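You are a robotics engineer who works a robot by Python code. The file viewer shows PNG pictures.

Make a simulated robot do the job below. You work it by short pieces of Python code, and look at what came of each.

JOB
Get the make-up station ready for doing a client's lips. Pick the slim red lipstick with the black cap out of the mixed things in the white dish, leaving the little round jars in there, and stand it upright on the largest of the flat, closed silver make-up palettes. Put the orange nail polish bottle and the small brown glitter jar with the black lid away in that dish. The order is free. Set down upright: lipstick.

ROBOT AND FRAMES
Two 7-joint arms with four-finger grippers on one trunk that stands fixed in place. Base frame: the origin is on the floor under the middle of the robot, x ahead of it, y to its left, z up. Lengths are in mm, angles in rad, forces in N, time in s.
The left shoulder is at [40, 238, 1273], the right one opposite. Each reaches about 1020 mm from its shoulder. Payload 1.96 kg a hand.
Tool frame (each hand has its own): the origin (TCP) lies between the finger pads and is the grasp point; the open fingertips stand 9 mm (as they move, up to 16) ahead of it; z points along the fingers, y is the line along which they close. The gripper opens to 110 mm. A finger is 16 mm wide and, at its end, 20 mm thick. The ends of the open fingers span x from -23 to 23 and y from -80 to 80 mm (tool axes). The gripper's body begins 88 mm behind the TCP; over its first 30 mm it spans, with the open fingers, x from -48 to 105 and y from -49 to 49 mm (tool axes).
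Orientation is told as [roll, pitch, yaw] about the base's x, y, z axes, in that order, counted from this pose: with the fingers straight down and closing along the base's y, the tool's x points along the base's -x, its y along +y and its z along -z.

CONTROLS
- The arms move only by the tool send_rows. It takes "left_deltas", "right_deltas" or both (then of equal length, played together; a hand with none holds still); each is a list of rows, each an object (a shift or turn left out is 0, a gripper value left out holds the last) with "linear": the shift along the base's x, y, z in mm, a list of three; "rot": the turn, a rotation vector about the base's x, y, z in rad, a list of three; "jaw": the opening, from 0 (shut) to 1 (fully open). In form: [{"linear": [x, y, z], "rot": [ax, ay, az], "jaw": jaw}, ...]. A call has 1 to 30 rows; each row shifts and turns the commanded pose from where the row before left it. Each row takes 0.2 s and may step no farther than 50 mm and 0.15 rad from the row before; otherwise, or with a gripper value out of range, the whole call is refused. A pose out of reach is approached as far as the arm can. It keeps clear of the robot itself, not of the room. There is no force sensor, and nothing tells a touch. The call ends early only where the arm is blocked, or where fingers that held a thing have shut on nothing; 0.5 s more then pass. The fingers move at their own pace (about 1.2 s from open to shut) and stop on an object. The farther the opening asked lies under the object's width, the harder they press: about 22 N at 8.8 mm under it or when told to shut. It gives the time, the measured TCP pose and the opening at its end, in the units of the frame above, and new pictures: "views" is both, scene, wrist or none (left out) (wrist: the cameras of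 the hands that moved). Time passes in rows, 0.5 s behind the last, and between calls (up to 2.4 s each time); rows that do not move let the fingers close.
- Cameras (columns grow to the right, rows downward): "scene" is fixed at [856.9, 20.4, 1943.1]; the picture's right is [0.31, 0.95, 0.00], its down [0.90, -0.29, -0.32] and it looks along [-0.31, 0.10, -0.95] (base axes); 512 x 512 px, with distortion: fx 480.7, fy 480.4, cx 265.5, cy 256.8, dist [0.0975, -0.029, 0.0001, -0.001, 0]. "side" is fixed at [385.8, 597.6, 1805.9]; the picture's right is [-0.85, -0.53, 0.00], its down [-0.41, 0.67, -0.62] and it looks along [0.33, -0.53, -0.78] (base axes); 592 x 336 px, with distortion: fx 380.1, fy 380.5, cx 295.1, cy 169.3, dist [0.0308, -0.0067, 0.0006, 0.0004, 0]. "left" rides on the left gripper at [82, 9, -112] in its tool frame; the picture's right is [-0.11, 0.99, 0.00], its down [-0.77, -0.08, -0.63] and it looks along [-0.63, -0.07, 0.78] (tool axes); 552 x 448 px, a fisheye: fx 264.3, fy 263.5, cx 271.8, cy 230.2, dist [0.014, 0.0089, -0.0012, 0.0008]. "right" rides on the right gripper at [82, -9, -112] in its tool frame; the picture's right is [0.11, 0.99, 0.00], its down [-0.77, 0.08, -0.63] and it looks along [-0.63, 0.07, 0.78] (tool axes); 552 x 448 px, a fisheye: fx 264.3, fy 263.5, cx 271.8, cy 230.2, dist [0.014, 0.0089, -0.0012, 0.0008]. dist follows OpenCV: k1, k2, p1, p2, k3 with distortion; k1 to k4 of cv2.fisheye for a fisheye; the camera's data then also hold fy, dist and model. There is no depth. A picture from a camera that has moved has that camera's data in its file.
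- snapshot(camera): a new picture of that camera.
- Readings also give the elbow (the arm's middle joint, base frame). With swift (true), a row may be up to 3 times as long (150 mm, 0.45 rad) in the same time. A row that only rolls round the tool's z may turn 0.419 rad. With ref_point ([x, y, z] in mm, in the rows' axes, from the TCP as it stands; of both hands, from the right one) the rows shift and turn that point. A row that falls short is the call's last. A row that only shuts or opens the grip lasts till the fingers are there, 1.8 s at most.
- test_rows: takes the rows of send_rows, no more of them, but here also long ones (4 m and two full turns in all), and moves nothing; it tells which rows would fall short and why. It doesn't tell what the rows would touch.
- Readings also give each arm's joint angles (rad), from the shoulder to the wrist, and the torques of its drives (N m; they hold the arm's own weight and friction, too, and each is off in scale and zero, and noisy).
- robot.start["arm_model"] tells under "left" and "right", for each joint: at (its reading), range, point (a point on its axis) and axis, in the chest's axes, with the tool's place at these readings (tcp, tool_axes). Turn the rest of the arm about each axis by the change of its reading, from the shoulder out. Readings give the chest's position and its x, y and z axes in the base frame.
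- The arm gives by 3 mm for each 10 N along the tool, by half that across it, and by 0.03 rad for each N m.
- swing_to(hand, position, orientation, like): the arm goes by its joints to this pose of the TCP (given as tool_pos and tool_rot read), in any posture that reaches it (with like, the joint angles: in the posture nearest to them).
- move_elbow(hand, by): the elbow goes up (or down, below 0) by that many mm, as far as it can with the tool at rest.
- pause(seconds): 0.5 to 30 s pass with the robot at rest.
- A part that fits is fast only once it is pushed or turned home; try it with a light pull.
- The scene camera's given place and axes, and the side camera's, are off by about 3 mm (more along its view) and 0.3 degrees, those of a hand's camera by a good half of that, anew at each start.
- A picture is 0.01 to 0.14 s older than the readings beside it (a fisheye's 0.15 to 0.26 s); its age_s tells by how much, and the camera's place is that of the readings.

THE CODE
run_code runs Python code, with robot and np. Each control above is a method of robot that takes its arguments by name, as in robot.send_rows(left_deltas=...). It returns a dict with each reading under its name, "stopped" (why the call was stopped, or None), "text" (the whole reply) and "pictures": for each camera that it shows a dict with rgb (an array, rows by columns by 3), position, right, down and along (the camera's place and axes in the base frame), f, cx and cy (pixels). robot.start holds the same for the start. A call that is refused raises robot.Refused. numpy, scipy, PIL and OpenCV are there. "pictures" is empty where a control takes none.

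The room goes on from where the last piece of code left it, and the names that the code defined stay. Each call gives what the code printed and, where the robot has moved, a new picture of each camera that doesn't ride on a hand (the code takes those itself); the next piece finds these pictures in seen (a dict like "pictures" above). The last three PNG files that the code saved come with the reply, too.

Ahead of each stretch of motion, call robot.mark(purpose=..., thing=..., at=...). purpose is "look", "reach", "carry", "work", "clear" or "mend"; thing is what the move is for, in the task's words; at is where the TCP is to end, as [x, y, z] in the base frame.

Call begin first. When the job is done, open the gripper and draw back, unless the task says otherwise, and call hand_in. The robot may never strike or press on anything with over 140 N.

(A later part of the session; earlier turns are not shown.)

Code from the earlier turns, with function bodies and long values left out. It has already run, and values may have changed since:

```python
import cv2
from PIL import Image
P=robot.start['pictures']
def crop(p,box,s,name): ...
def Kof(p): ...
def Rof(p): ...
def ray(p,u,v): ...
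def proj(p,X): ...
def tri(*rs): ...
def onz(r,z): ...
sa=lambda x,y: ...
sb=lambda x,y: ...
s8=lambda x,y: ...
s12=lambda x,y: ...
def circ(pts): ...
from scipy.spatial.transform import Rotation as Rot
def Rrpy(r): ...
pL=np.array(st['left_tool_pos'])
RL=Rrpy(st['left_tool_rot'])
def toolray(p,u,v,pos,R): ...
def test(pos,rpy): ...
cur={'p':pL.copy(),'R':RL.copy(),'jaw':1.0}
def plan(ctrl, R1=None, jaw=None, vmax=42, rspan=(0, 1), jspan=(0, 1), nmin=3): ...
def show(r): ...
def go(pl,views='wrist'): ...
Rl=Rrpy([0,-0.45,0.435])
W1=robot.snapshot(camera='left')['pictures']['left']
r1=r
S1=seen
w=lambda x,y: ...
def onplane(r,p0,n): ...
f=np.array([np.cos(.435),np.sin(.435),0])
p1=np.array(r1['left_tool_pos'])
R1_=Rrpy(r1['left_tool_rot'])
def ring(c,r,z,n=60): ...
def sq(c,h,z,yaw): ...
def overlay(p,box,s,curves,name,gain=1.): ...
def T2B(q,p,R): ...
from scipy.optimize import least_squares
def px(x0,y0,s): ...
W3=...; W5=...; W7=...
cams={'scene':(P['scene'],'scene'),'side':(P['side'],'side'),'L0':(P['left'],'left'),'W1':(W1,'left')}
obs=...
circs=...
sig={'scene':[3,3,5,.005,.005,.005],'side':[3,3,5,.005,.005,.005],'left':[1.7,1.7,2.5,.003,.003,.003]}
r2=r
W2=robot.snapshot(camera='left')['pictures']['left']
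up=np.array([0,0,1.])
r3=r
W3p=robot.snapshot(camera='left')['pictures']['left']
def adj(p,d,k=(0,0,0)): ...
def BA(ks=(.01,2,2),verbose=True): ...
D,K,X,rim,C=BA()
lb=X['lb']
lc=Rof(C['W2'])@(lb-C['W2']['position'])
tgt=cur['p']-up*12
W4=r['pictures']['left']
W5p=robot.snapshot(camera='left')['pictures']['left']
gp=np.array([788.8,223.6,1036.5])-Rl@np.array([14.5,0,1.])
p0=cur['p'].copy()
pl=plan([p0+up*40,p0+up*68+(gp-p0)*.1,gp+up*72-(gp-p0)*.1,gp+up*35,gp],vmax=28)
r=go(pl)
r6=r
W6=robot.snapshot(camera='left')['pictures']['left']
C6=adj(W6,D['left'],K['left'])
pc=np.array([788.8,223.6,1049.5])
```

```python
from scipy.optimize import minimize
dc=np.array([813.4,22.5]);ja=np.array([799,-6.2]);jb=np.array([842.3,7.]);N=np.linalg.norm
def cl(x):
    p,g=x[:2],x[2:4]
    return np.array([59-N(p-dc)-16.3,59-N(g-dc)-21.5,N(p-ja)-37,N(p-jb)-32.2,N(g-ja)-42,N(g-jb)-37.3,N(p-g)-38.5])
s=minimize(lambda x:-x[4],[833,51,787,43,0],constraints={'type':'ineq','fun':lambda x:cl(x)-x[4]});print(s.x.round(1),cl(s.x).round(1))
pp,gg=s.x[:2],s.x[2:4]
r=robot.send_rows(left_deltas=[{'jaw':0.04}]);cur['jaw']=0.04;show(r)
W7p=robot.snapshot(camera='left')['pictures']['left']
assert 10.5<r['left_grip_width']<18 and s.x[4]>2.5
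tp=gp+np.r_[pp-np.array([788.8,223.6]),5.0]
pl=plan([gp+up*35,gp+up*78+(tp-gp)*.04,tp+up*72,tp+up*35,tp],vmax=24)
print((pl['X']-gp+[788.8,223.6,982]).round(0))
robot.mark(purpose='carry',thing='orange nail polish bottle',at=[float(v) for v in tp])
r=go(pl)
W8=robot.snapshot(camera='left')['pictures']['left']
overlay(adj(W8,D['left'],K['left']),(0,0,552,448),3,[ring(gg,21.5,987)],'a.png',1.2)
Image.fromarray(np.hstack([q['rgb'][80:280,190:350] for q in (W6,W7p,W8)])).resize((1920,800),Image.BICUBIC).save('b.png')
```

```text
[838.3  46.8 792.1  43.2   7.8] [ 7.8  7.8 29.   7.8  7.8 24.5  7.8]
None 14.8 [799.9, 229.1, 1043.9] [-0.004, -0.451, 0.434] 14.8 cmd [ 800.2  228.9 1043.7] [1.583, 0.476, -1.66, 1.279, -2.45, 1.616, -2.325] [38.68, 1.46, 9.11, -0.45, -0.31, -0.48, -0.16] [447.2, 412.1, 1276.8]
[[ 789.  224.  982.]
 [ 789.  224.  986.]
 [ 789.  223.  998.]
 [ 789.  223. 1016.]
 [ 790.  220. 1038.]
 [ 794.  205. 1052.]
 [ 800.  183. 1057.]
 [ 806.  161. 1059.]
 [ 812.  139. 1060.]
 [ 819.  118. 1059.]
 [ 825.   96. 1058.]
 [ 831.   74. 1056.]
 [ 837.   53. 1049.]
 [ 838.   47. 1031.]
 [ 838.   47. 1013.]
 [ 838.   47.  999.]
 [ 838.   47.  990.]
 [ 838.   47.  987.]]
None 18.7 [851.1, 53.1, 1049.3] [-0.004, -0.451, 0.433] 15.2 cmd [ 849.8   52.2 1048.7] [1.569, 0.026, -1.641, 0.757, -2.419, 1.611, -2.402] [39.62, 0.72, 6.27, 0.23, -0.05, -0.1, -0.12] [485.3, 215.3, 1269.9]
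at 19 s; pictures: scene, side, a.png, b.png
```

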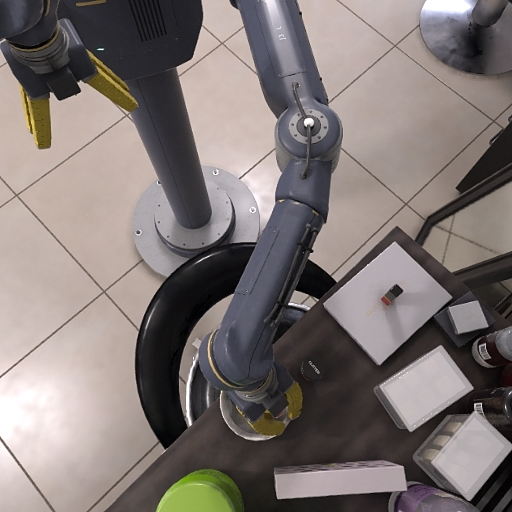

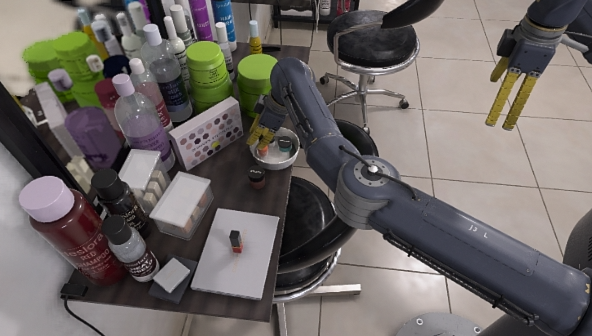

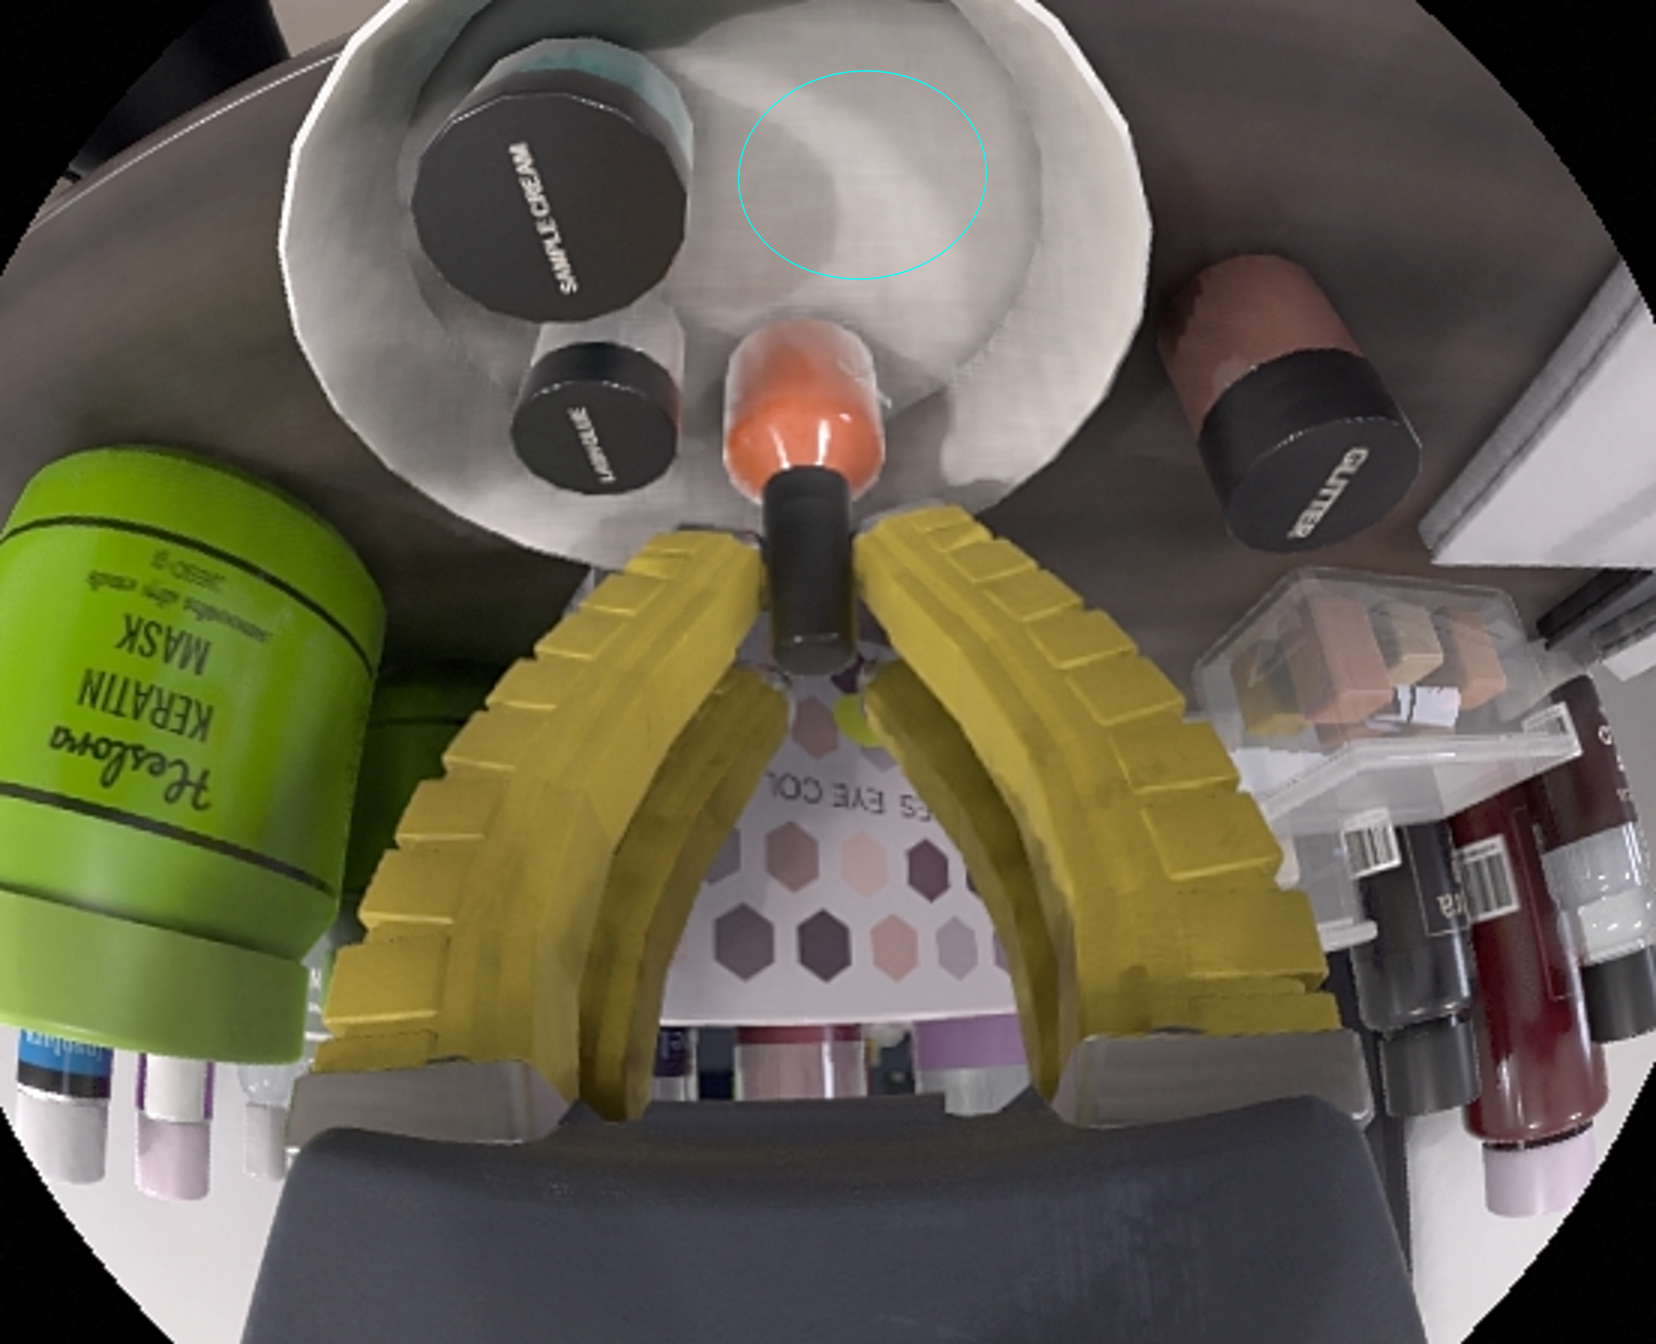

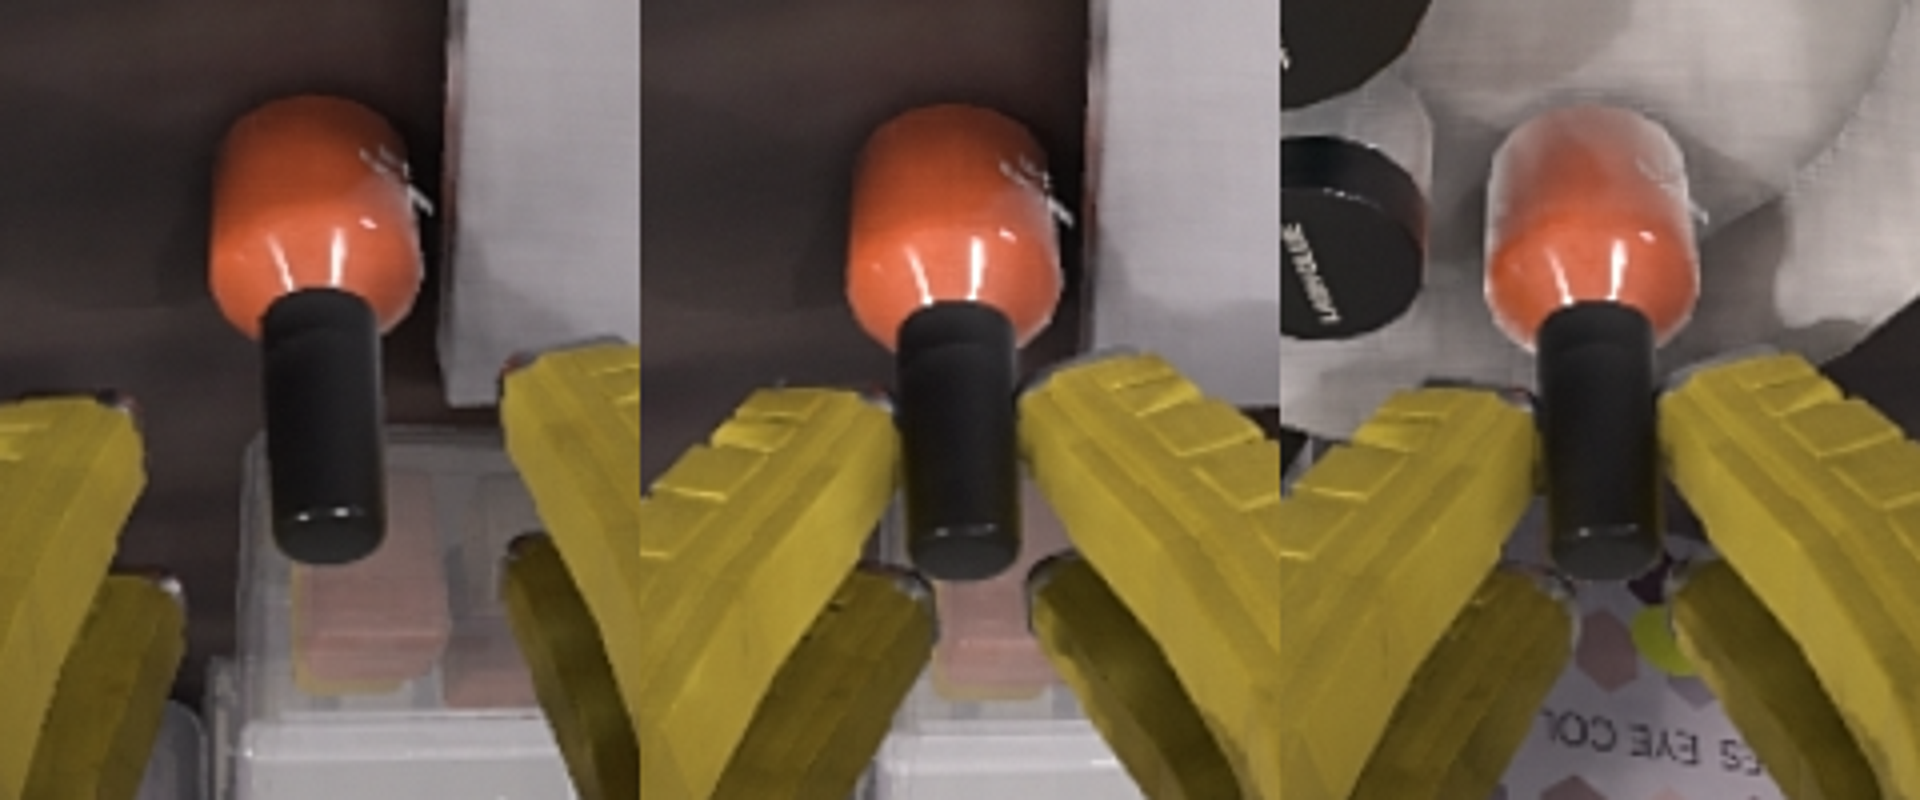

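```python
def unwarp(p,xx):
    q=adj(P['left'],D['left'],K['left']);s=8
    ys=np.arange(-90,90,1/s);zs=np.arange(25,-35,-1/s);Y,Z=np.meshgrid(ys,zs)
    uv=proj(q,T2B(np.c_[np.full(Y.size,xx),Y.ravel(),Z.ravel()],pL,RL)).astype(np.float32).reshape(*Y.shape,2)
    im=cv2.remap(p['rgb'],uv[...,0],uv[...,1],cv2.INTER_CUBIC)
    for z in (20,10,0,-10):cv2.line(im,(0,(25-z)*s),(im.shape[1],(25-z)*s),(0,255,255) if z==0 else (0,120,255),1)
    for y in range(-80,81,20):cv2.line(im,((y+90)*s,0),((y+90)*s,im.shape[0]),(0,120,255),1)
    return im
Image.fromarray(np.vstack([unwarp(q,21.5) for q in (P['left'],W5p,W3p)])).save('a.png')
p6=np.array(r6['left_tool_pos']);R6=Rrpy(r6['left_tool_rot'])
def fo(p,R,h,zi,zo):
    return [T2B([[7*sx,h*sy,zi],[23*sx,h*sy,zi],[23*sx,(h+18.5)*sy,zo],[7*sx,(h+18.5)*sy,zo],[7*sx,h*sy,zi]],p,R) for sx in(1,-1) for sy in(1,-1)]
overlay(adj(S1['side'],D['side'],K['side']),(245,100,305,160),16,fo(p1,R1_,23.8,6,14),'b.png',1.3)
overlay(adj(S1['scene'],D['scene'],K['scene']),(215,335,325,445),10,fo(p1,R1_,23.8,6,14),'c.png',1.3)
```

```text
at 19 s; pictures: a.png, b.png, c.png
```

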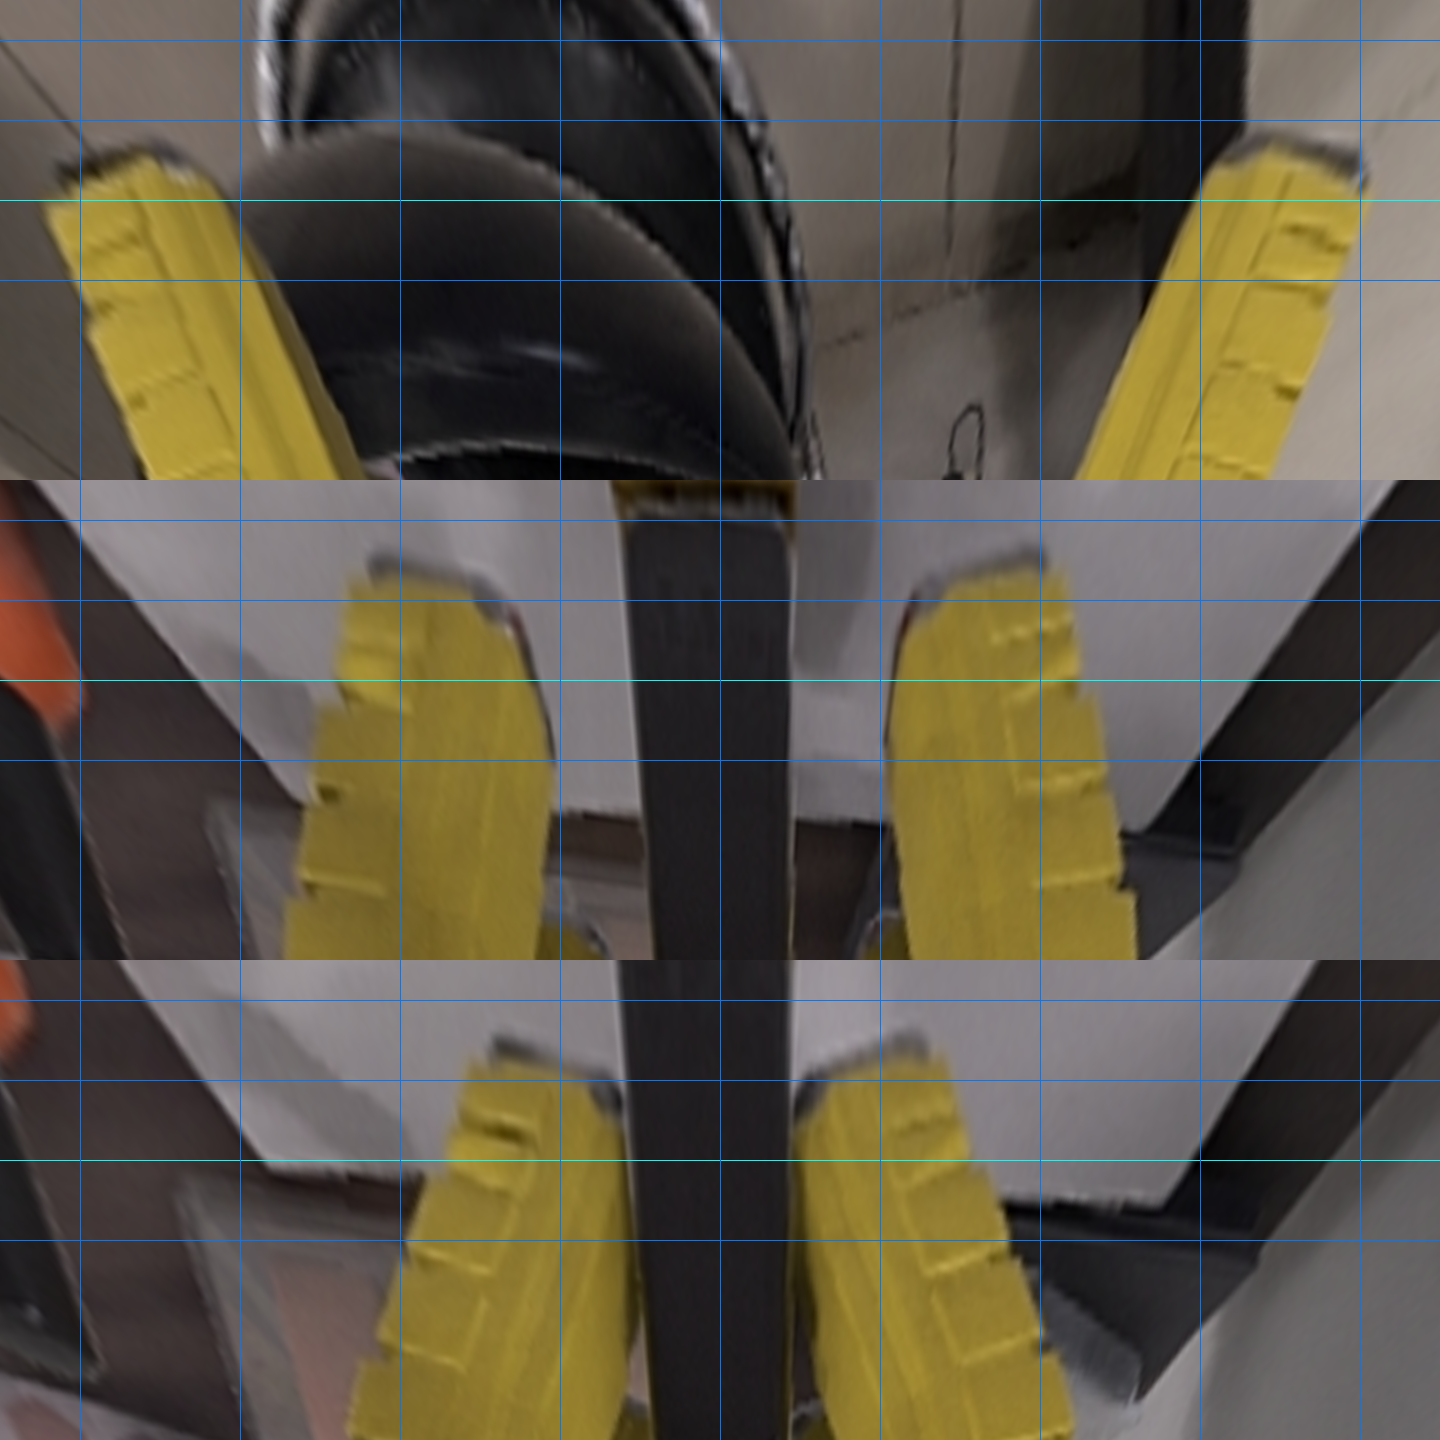

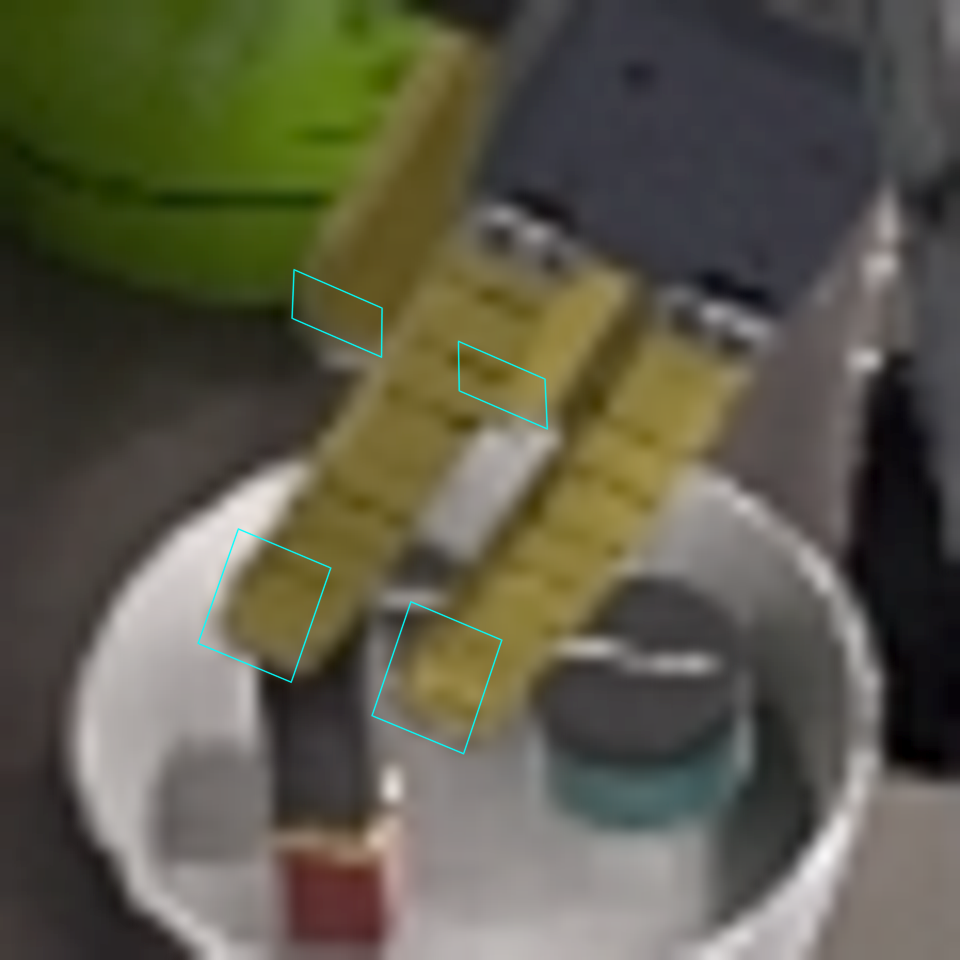

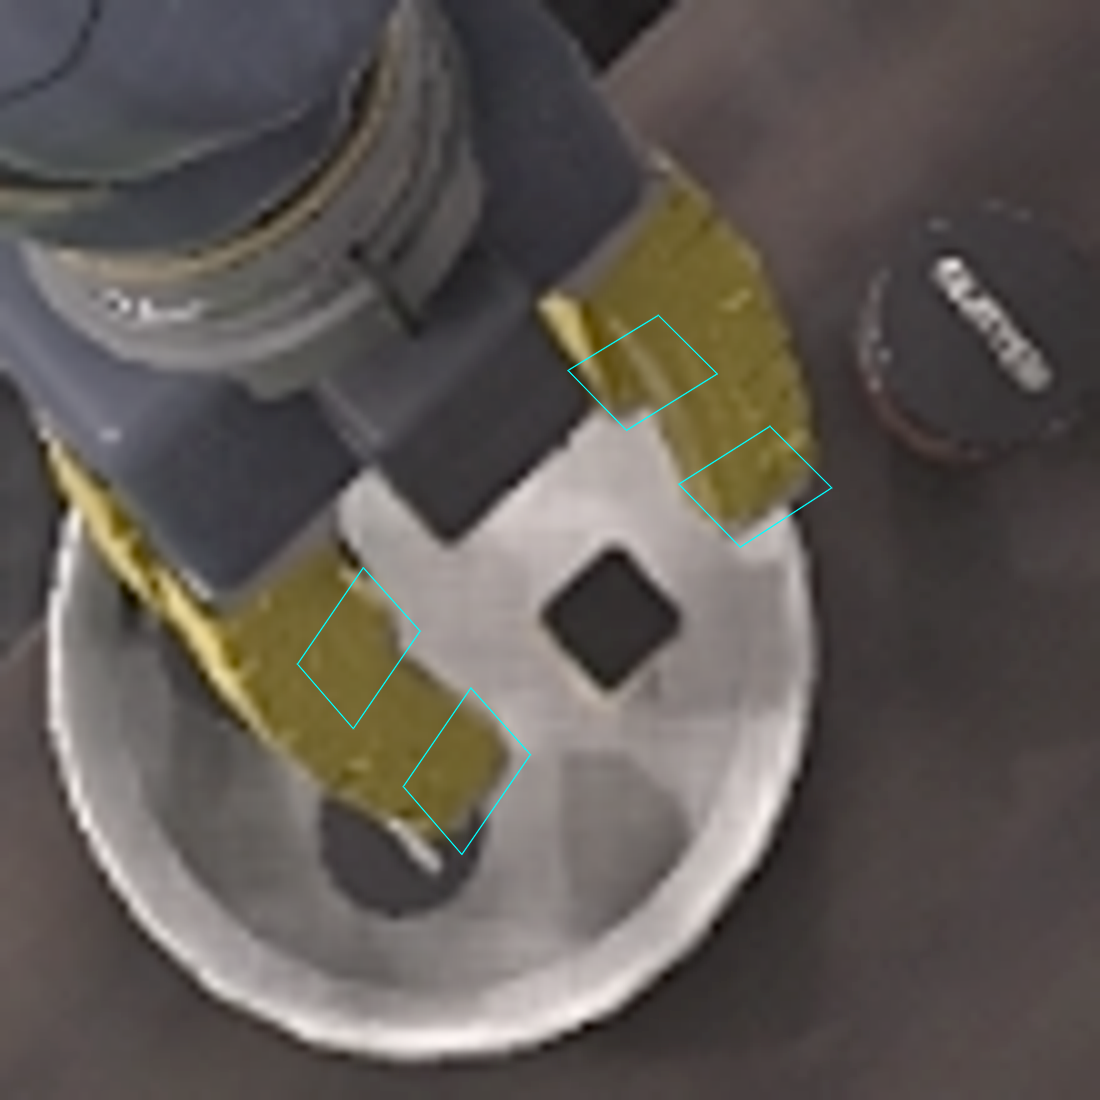

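```python
Rg=Rrpy([0,-0.05,1.25]);gj=np.array([793.3,137.0,1030.0])
p0=cur['p'].copy()
cur['jaw']=0.4
pl=plan([p0+up*35,p0+up*58+(gj-p0)*.05,gj+up*72,gj+up*35,gj],Rg,jaw=0.57,vmax=26,rspan=(.14,.86),jspan=(.25,.45))
print(pl['X'].round(0));t=robot.test_rows(left_deltas=pl['rows'])['text'];assert 'every row' in t,t
robot.mark(purpose='clear',thing='orange nail polish bottle',at=[float(v) for v in p0])
r=robot.send_rows(left_deltas=[{'jaw':0.4}]);show(r)
robot.mark(purpose='reach',thing='small brown glitter jar with the black lid',at=[float(v) for v in gj])
r=go(pl);r9=r
W9=robot.snapshot(camera='left')['pictures']['left']
overlay(adj(W9,D['left'],K['left']),(0,0,552,448),3,[ring(gj,22,1030),ring(gj,21,982),ring(dc,70,1016)],'a.png',1.2)
crop(robot.snapshot(camera='side')['pictures']['side'],(215,110,315,210),10,'b.png')
```

```text
[[ 850.   52. 1049.]
 [ 850.   52. 1054.]
 [ 850.   52. 1067.]
 [ 849.   53. 1087.]
 [ 843.   62. 1102.]
 [ 832.   79. 1104.]
 [ 820.   97. 1104.]
 [ 809.  114. 1102.]
 [ 798.  130. 1096.]
 [ 793.  137. 1079.]
 [ 793.  137. 1059.]
 [ 793.  137. 1044.]
 [ 793.  137. 1034.]
 [ 793.  137. 1030.]]
None 19.4 [851.0, 53.0, 1048.1] [-0.005, -0.45, 0.433] 45.3 cmd [ 849.8   52.2 1048.7] [1.567, 0.026, -1.642, 0.761, -2.421, 1.607, -2.395] [43.63, 1.2, 6.47, -0.72, -0.5, -0.52, -0.1] [487.3, 216.7, 1268.9]
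None 22.4 [794.6, 138.4, 1028.4] [0.0, -0.053, 1.248] 64.4 cmd [ 793.3  137.  1030. ] [1.538, 0.173, -1.536, 0.735, -2.285, 1.918, -1.951] [43.11, 0.95, 7.13, 0.43, -0.1, -0.19, -0.13] [481.6, 283.5, 1264.2]
at 22 s; pictures: scene, side, a.png, b.png
```

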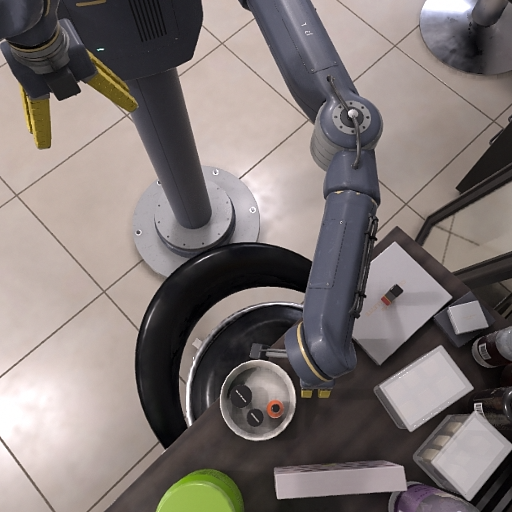

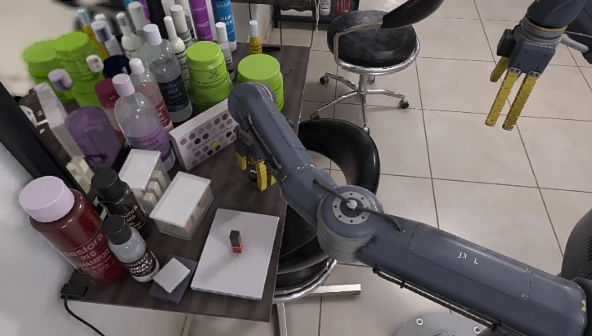

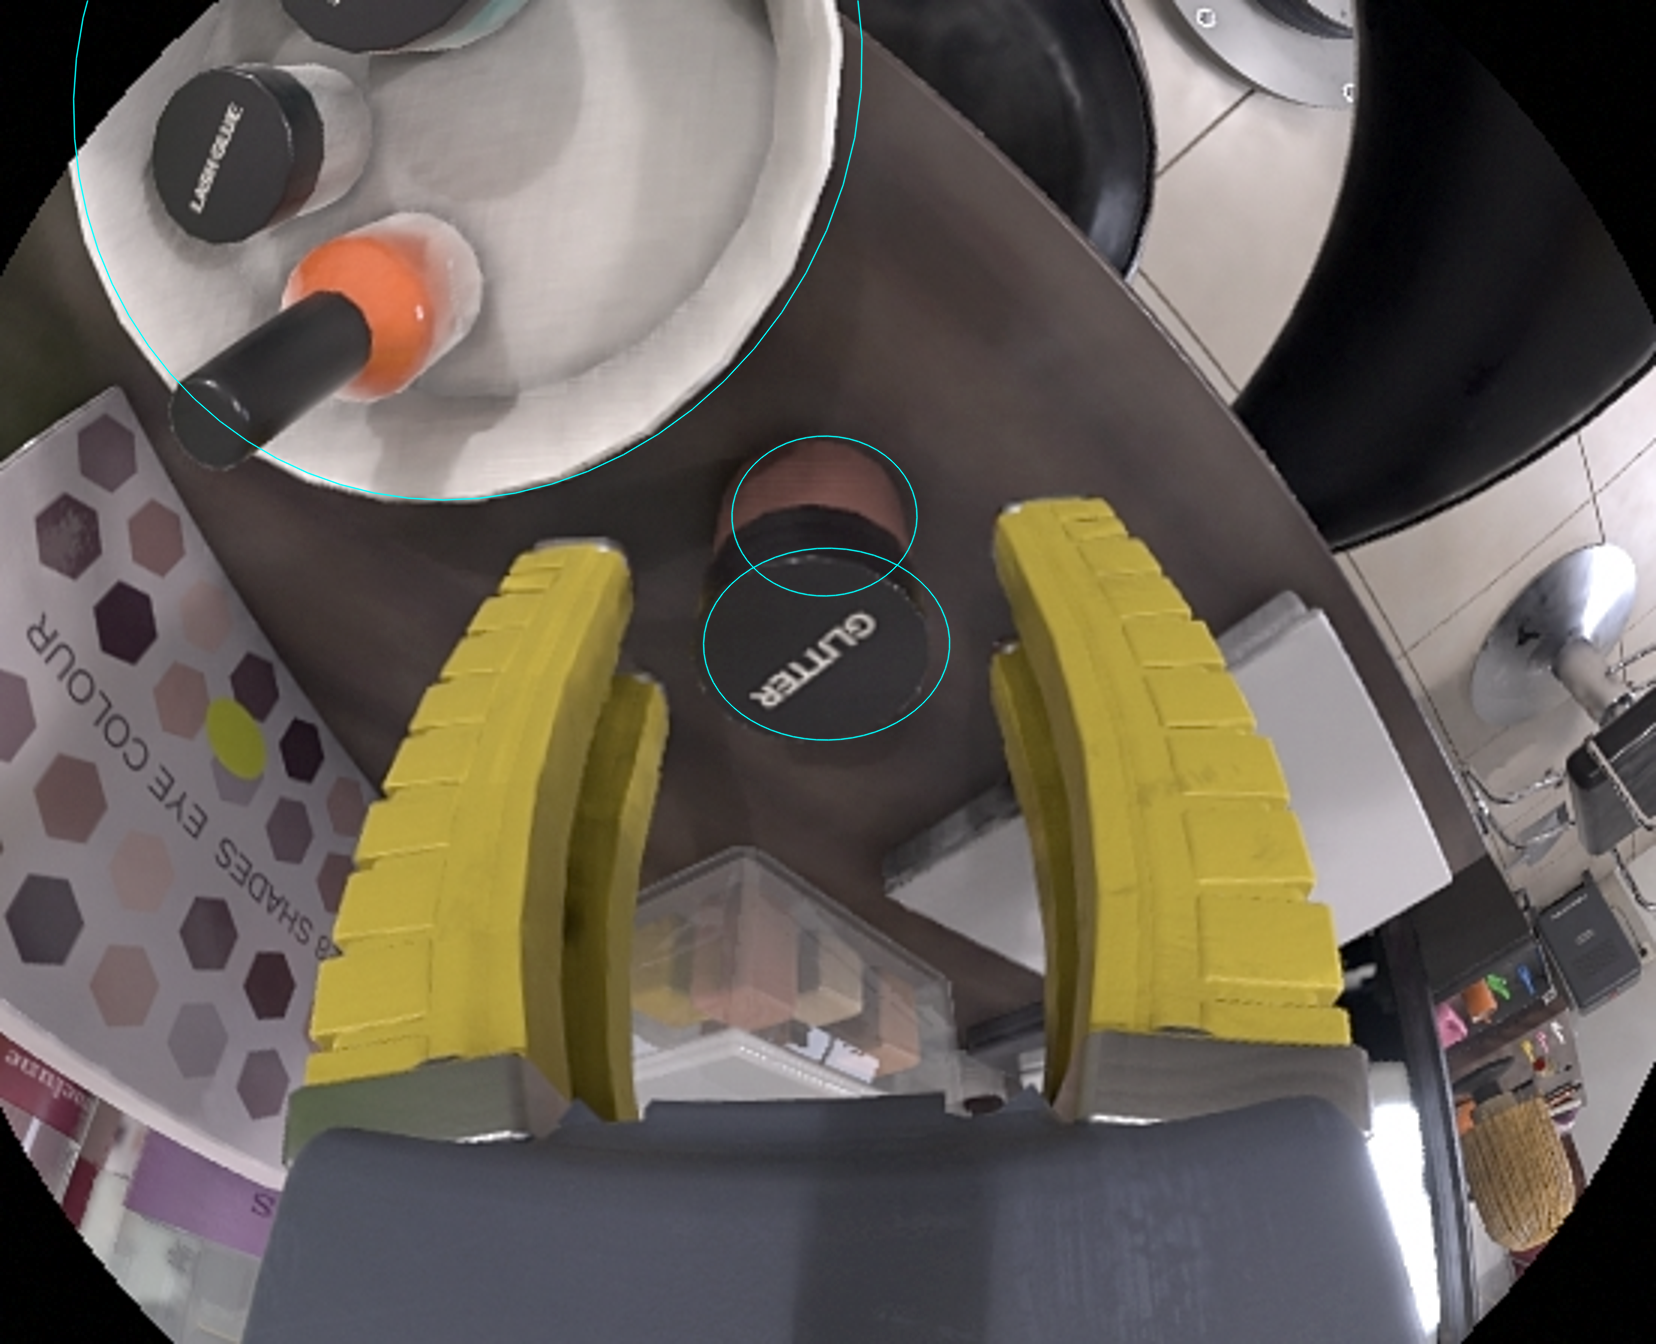

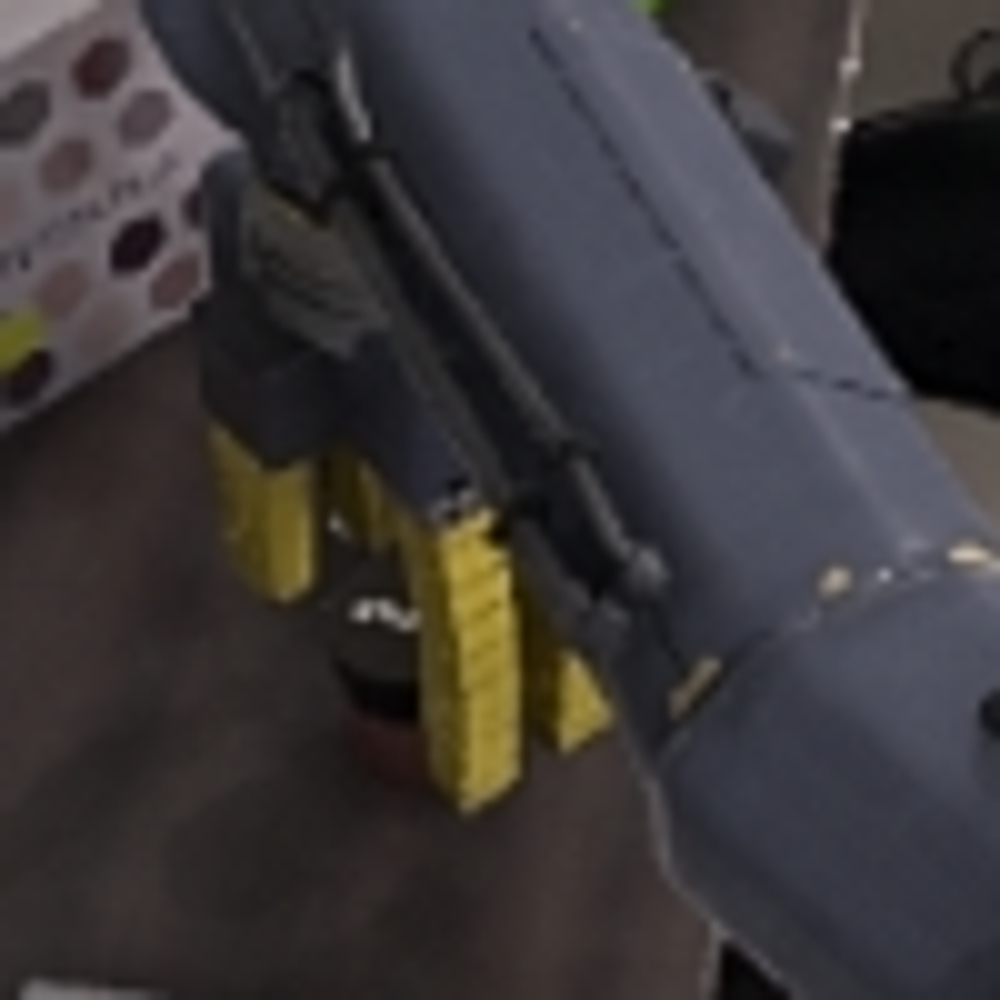

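```python
cams['W6']=(W6,'left');cams['W9']=(W9,'left');cams['W8']=(W8,'left')
for n,a in {'glit':(320,494),'pol':(816,644),'pal2':(906,543),'yel':(349,735)}.items():obs[n]['W6']=W3(*a)
for n,a in {'glit':(813,660),'jarB':(218,157),'pal1':(1322,613),'pal2':(886,892),'pal4':(1451,880),'yel':(236,739)}.items():obs[n]['W9']=W3(*a)
for n,a in {'glit':(1330,493),'jarA':(543,215),'jarB':(592,443),'pal2':(1433,561)}.items():obs[n]['W8']=W3(*a)
circs['rim']['W9']=[W3(*a) for a in [(843,40),(828,185),(745,340),(620,452),(450,502),(290,472),(130,335),(70,170)]]
circs['rim']['W8']=[W3(*a) for a in [(345,42),(279,240),(330,400),(500,545),(1050,460),(1143,300),(1128,120)]]
obs['pol'].pop('L0')
D,K,X,rim,C=BA()
q0=adj(P['left'],D['left'],K['left'])
def intool(c,Xb):return RL.T@(q0['position']+Rof(q0).T@(Rof(c)@(Xb-c['position']))-pL)
print('jar in tool',intool(C['W9'],X['glit']),'cam',RL.T@(P['left']['position']-pL))
print(robot.snapshot(camera='left')['text'])
```

```text
cost 43.953153731082175 257 4.1530070842905475
scene [0.6 0.7 2.2] [-0.0013  0.0023 -0.0022] [ 0.007 -0.471 -0.79 ]
side [-1.2  1.2  0.7] [-0.0005 -0.0012 -0.0039] [0.006 0.415 0.267]
left [-1.3 -0.4 -0.7] [ 0.0024  0.0005 -0.0051] [ 0.001 -0.61  -0.105]
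L0 [0.1 0.1 0.1] [-0.0004  0.0007  0.0005]
W1 [-0.4 -0.1 -0.4] [ 0.0009 -0.0007 -0.0014]
W2 [ 0.5 -2.1  0.2] [0.0008 0.0003 0.0014]
W3 [ 0.2  0.4 -1.2] [-0.0003  0.0002 -0.0014]
W6 [-0.2  0.2  0.6] [-0.0002  0.0003 -0.0007]
W9 [ 0.4  0.  -0.7] [-0.0001  0.0002  0.0006]
W8 [-0.2 -0.1  1.2] [-0.0001 -0.0003  0.0001]
pal1 [682.8 202.6 993.8] {'scene': 0.2, 'side': 0.3, 'W1': 0.3, 'L0': 0.4, 'W3': 0.6, 'W9': 0.7}
pal2 [826.  263.  993.9] {'scene': 0.3, 'side': 0.1, 'W1': 0.7, 'L0': 0.7, 'W2': 0.6, 'W3': 0.4, 'W6': 0.3, 'W9': 0.3, 'W8': 0.4}
pal3 [747.  450.3 993.8] {'scene': 0.2, 'side': 0.2, 'W1': 0.4, 'L0': 0.6}
pal4 [603.9 389.  993.8] {'scene': 0.1, 'side': 0.3, 'L0': 0.7, 'W3': 0.2, 'W9': 0.3}
lip [ 823.6   54.6 1057.6] {'scene': 0.2, 'side': 0.3, 'W1': 0.2, 'L0': 0.3}
jarA [ 801.1   -4.8 1009.1] {'scene': 0.1, 'side': 0.0, 'W1': 0.3, 'W2': 0.2, 'W8': 0.4}
jarB [ 844.5    8.7 1013.5] {'scene': 0.1, 'side': 0.0, 'W1': 0.2, 'W2': 0.6, 'W9': 0.3, 'W8': 0.2}
glit [ 795.3  138.3 1027.9] {'scene': 0.2, 'side': 0.3, 'W1': 0.6, 'L0': 0.5, 'W2': 0.2, 'W3': 0.1, 'W6': 0.9, 'W9': 0.7, 'W8': 1.0}
pol [ 790.8  224.6 1047.3] {'scene': 0.3, 'side': 0.3, 'W1': 0.3, 'W2': 0.4, 'W3': 0.6, 'W6': 0.4}
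yel [ 957.8  109.3 1010.7] {'scene': 0.2, 'side': 0.2, 'W1': 0.2, 'L0': 0.2, 'W2': 0.8, 'W3': 0.7, 'W6': 0.3, 'W9': 0.4}
lb [815.9  51.1 985.1] {'W1': 0.2, 'W2': 0.2}
rim [ 815.6   23.9 1013.5   69.7]
jar in tool [-0.85363044 -1.79645741  1.00907858] cam [  82.00240306    8.80875443 -112.35613796]
taken
at 22 s; pictures: none, as the robot has not moved
```

```python
polnow=onz(ray(C['W9'],*W3(211,424)),1052);print('polish',polnow)
dc=rim[:2];ja=X['jarA'][:2];jb=X['jarB'][:2]
s=minimize(lambda x:-x[2],[794,44,0],constraints={'type':'ineq','fun':lambda x:cl(np.r_[polnow[:2],x[:2]])[[1,4,5,6]]-x[2]});print(s.x)
gg=s.x[:2]
dlt=Rg@np.array([-0.85,-1.8,0.6]);g2=cur['p']+dlt
robot.mark(purpose='reach',thing='small brown glitter jar with the black lid',at=[float(v) for v in g2])
r=robot.send_rows(left_deltas=[{'linear':[float(v) for v in dlt],'jaw':0.5},{'jaw':0.27}]);cur['p']=g2.copy();cur['jaw']=0.27;show(r)
W10=robot.snapshot(camera='left')['pictures']['left']
assert 36<r['left_grip_width']<47 and s.x[2]>4
tj=g2+np.r_[gg-X['glit'][:2],4.6]
pl=plan([g2+up*30,g2+up*60,tj+up*56,tj+up*30,tj],Rrpy([0,-0.05,0.42]),vmax=20,rspan=(.17,.8))
print((pl['X']-g2+[795.3,138.3,980]).round(0))
robot.mark(purpose='carry',thing='small brown glitter jar with the black lid',at=[float(v) for v in tj])
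r=go(pl)
W11=robot.snapshot(camera='left')['pictures']['left']
overlay(W11,(0,0,552,448),3,[],'a.png',1.2)
Image.fromarray(np.hstack([q['rgb'][100:300,190:350] for q in (W9,W10,W11)])).resize((1920,800),Image.BICUBIC).save('b.png')
crop(robot.snapshot(camera='side')['pictures']['side'],(225,100,315,200),10,'c.png')
```

```text
polish [ 843.2   48.7 1052. ]
[796.28588433  45.51700139   8.52197071]
None 23.5 [796.2, 138.2, 1029.0] [-0.002, -0.053, 1.248] 33.9 cmd [ 795.3  137.3 1029.4] [1.539, 0.166, -1.538, 0.716, -2.283, 1.916, -1.962] [42.75, 2.02, 6.59, 0.34, -0.12, -0.11, -0.15] [480.8, 281.0, 1258.9]
Traceback (most recent call last):
  File "code20", line 10, in <module>
    assert 36<r['left_grip_width']<47 and s.x[2]>4
           ^^^^^^^^^^^^^^^^^^^^^^^^^^^^^^^^^^^^^^^
AssertionError
at 24 s; pictures: scene, side
```

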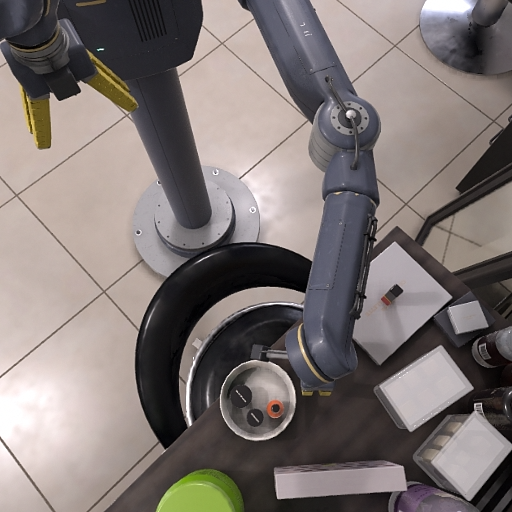

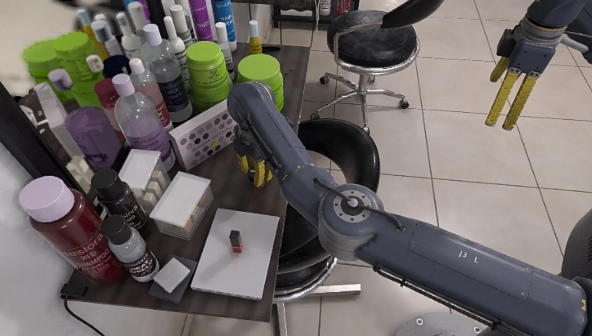

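```python
overlay(W10,(170,110,380,290),7,[],'a.png',1.6)
overlay(W9,(170,110,380,290),7,[],'b.png',1.6)
overlay(seen['side'],(225,130,295,205),14,[],'c.png',1.4)
```

```text
at 24 s; pictures: a.png, b.png, c.png
```

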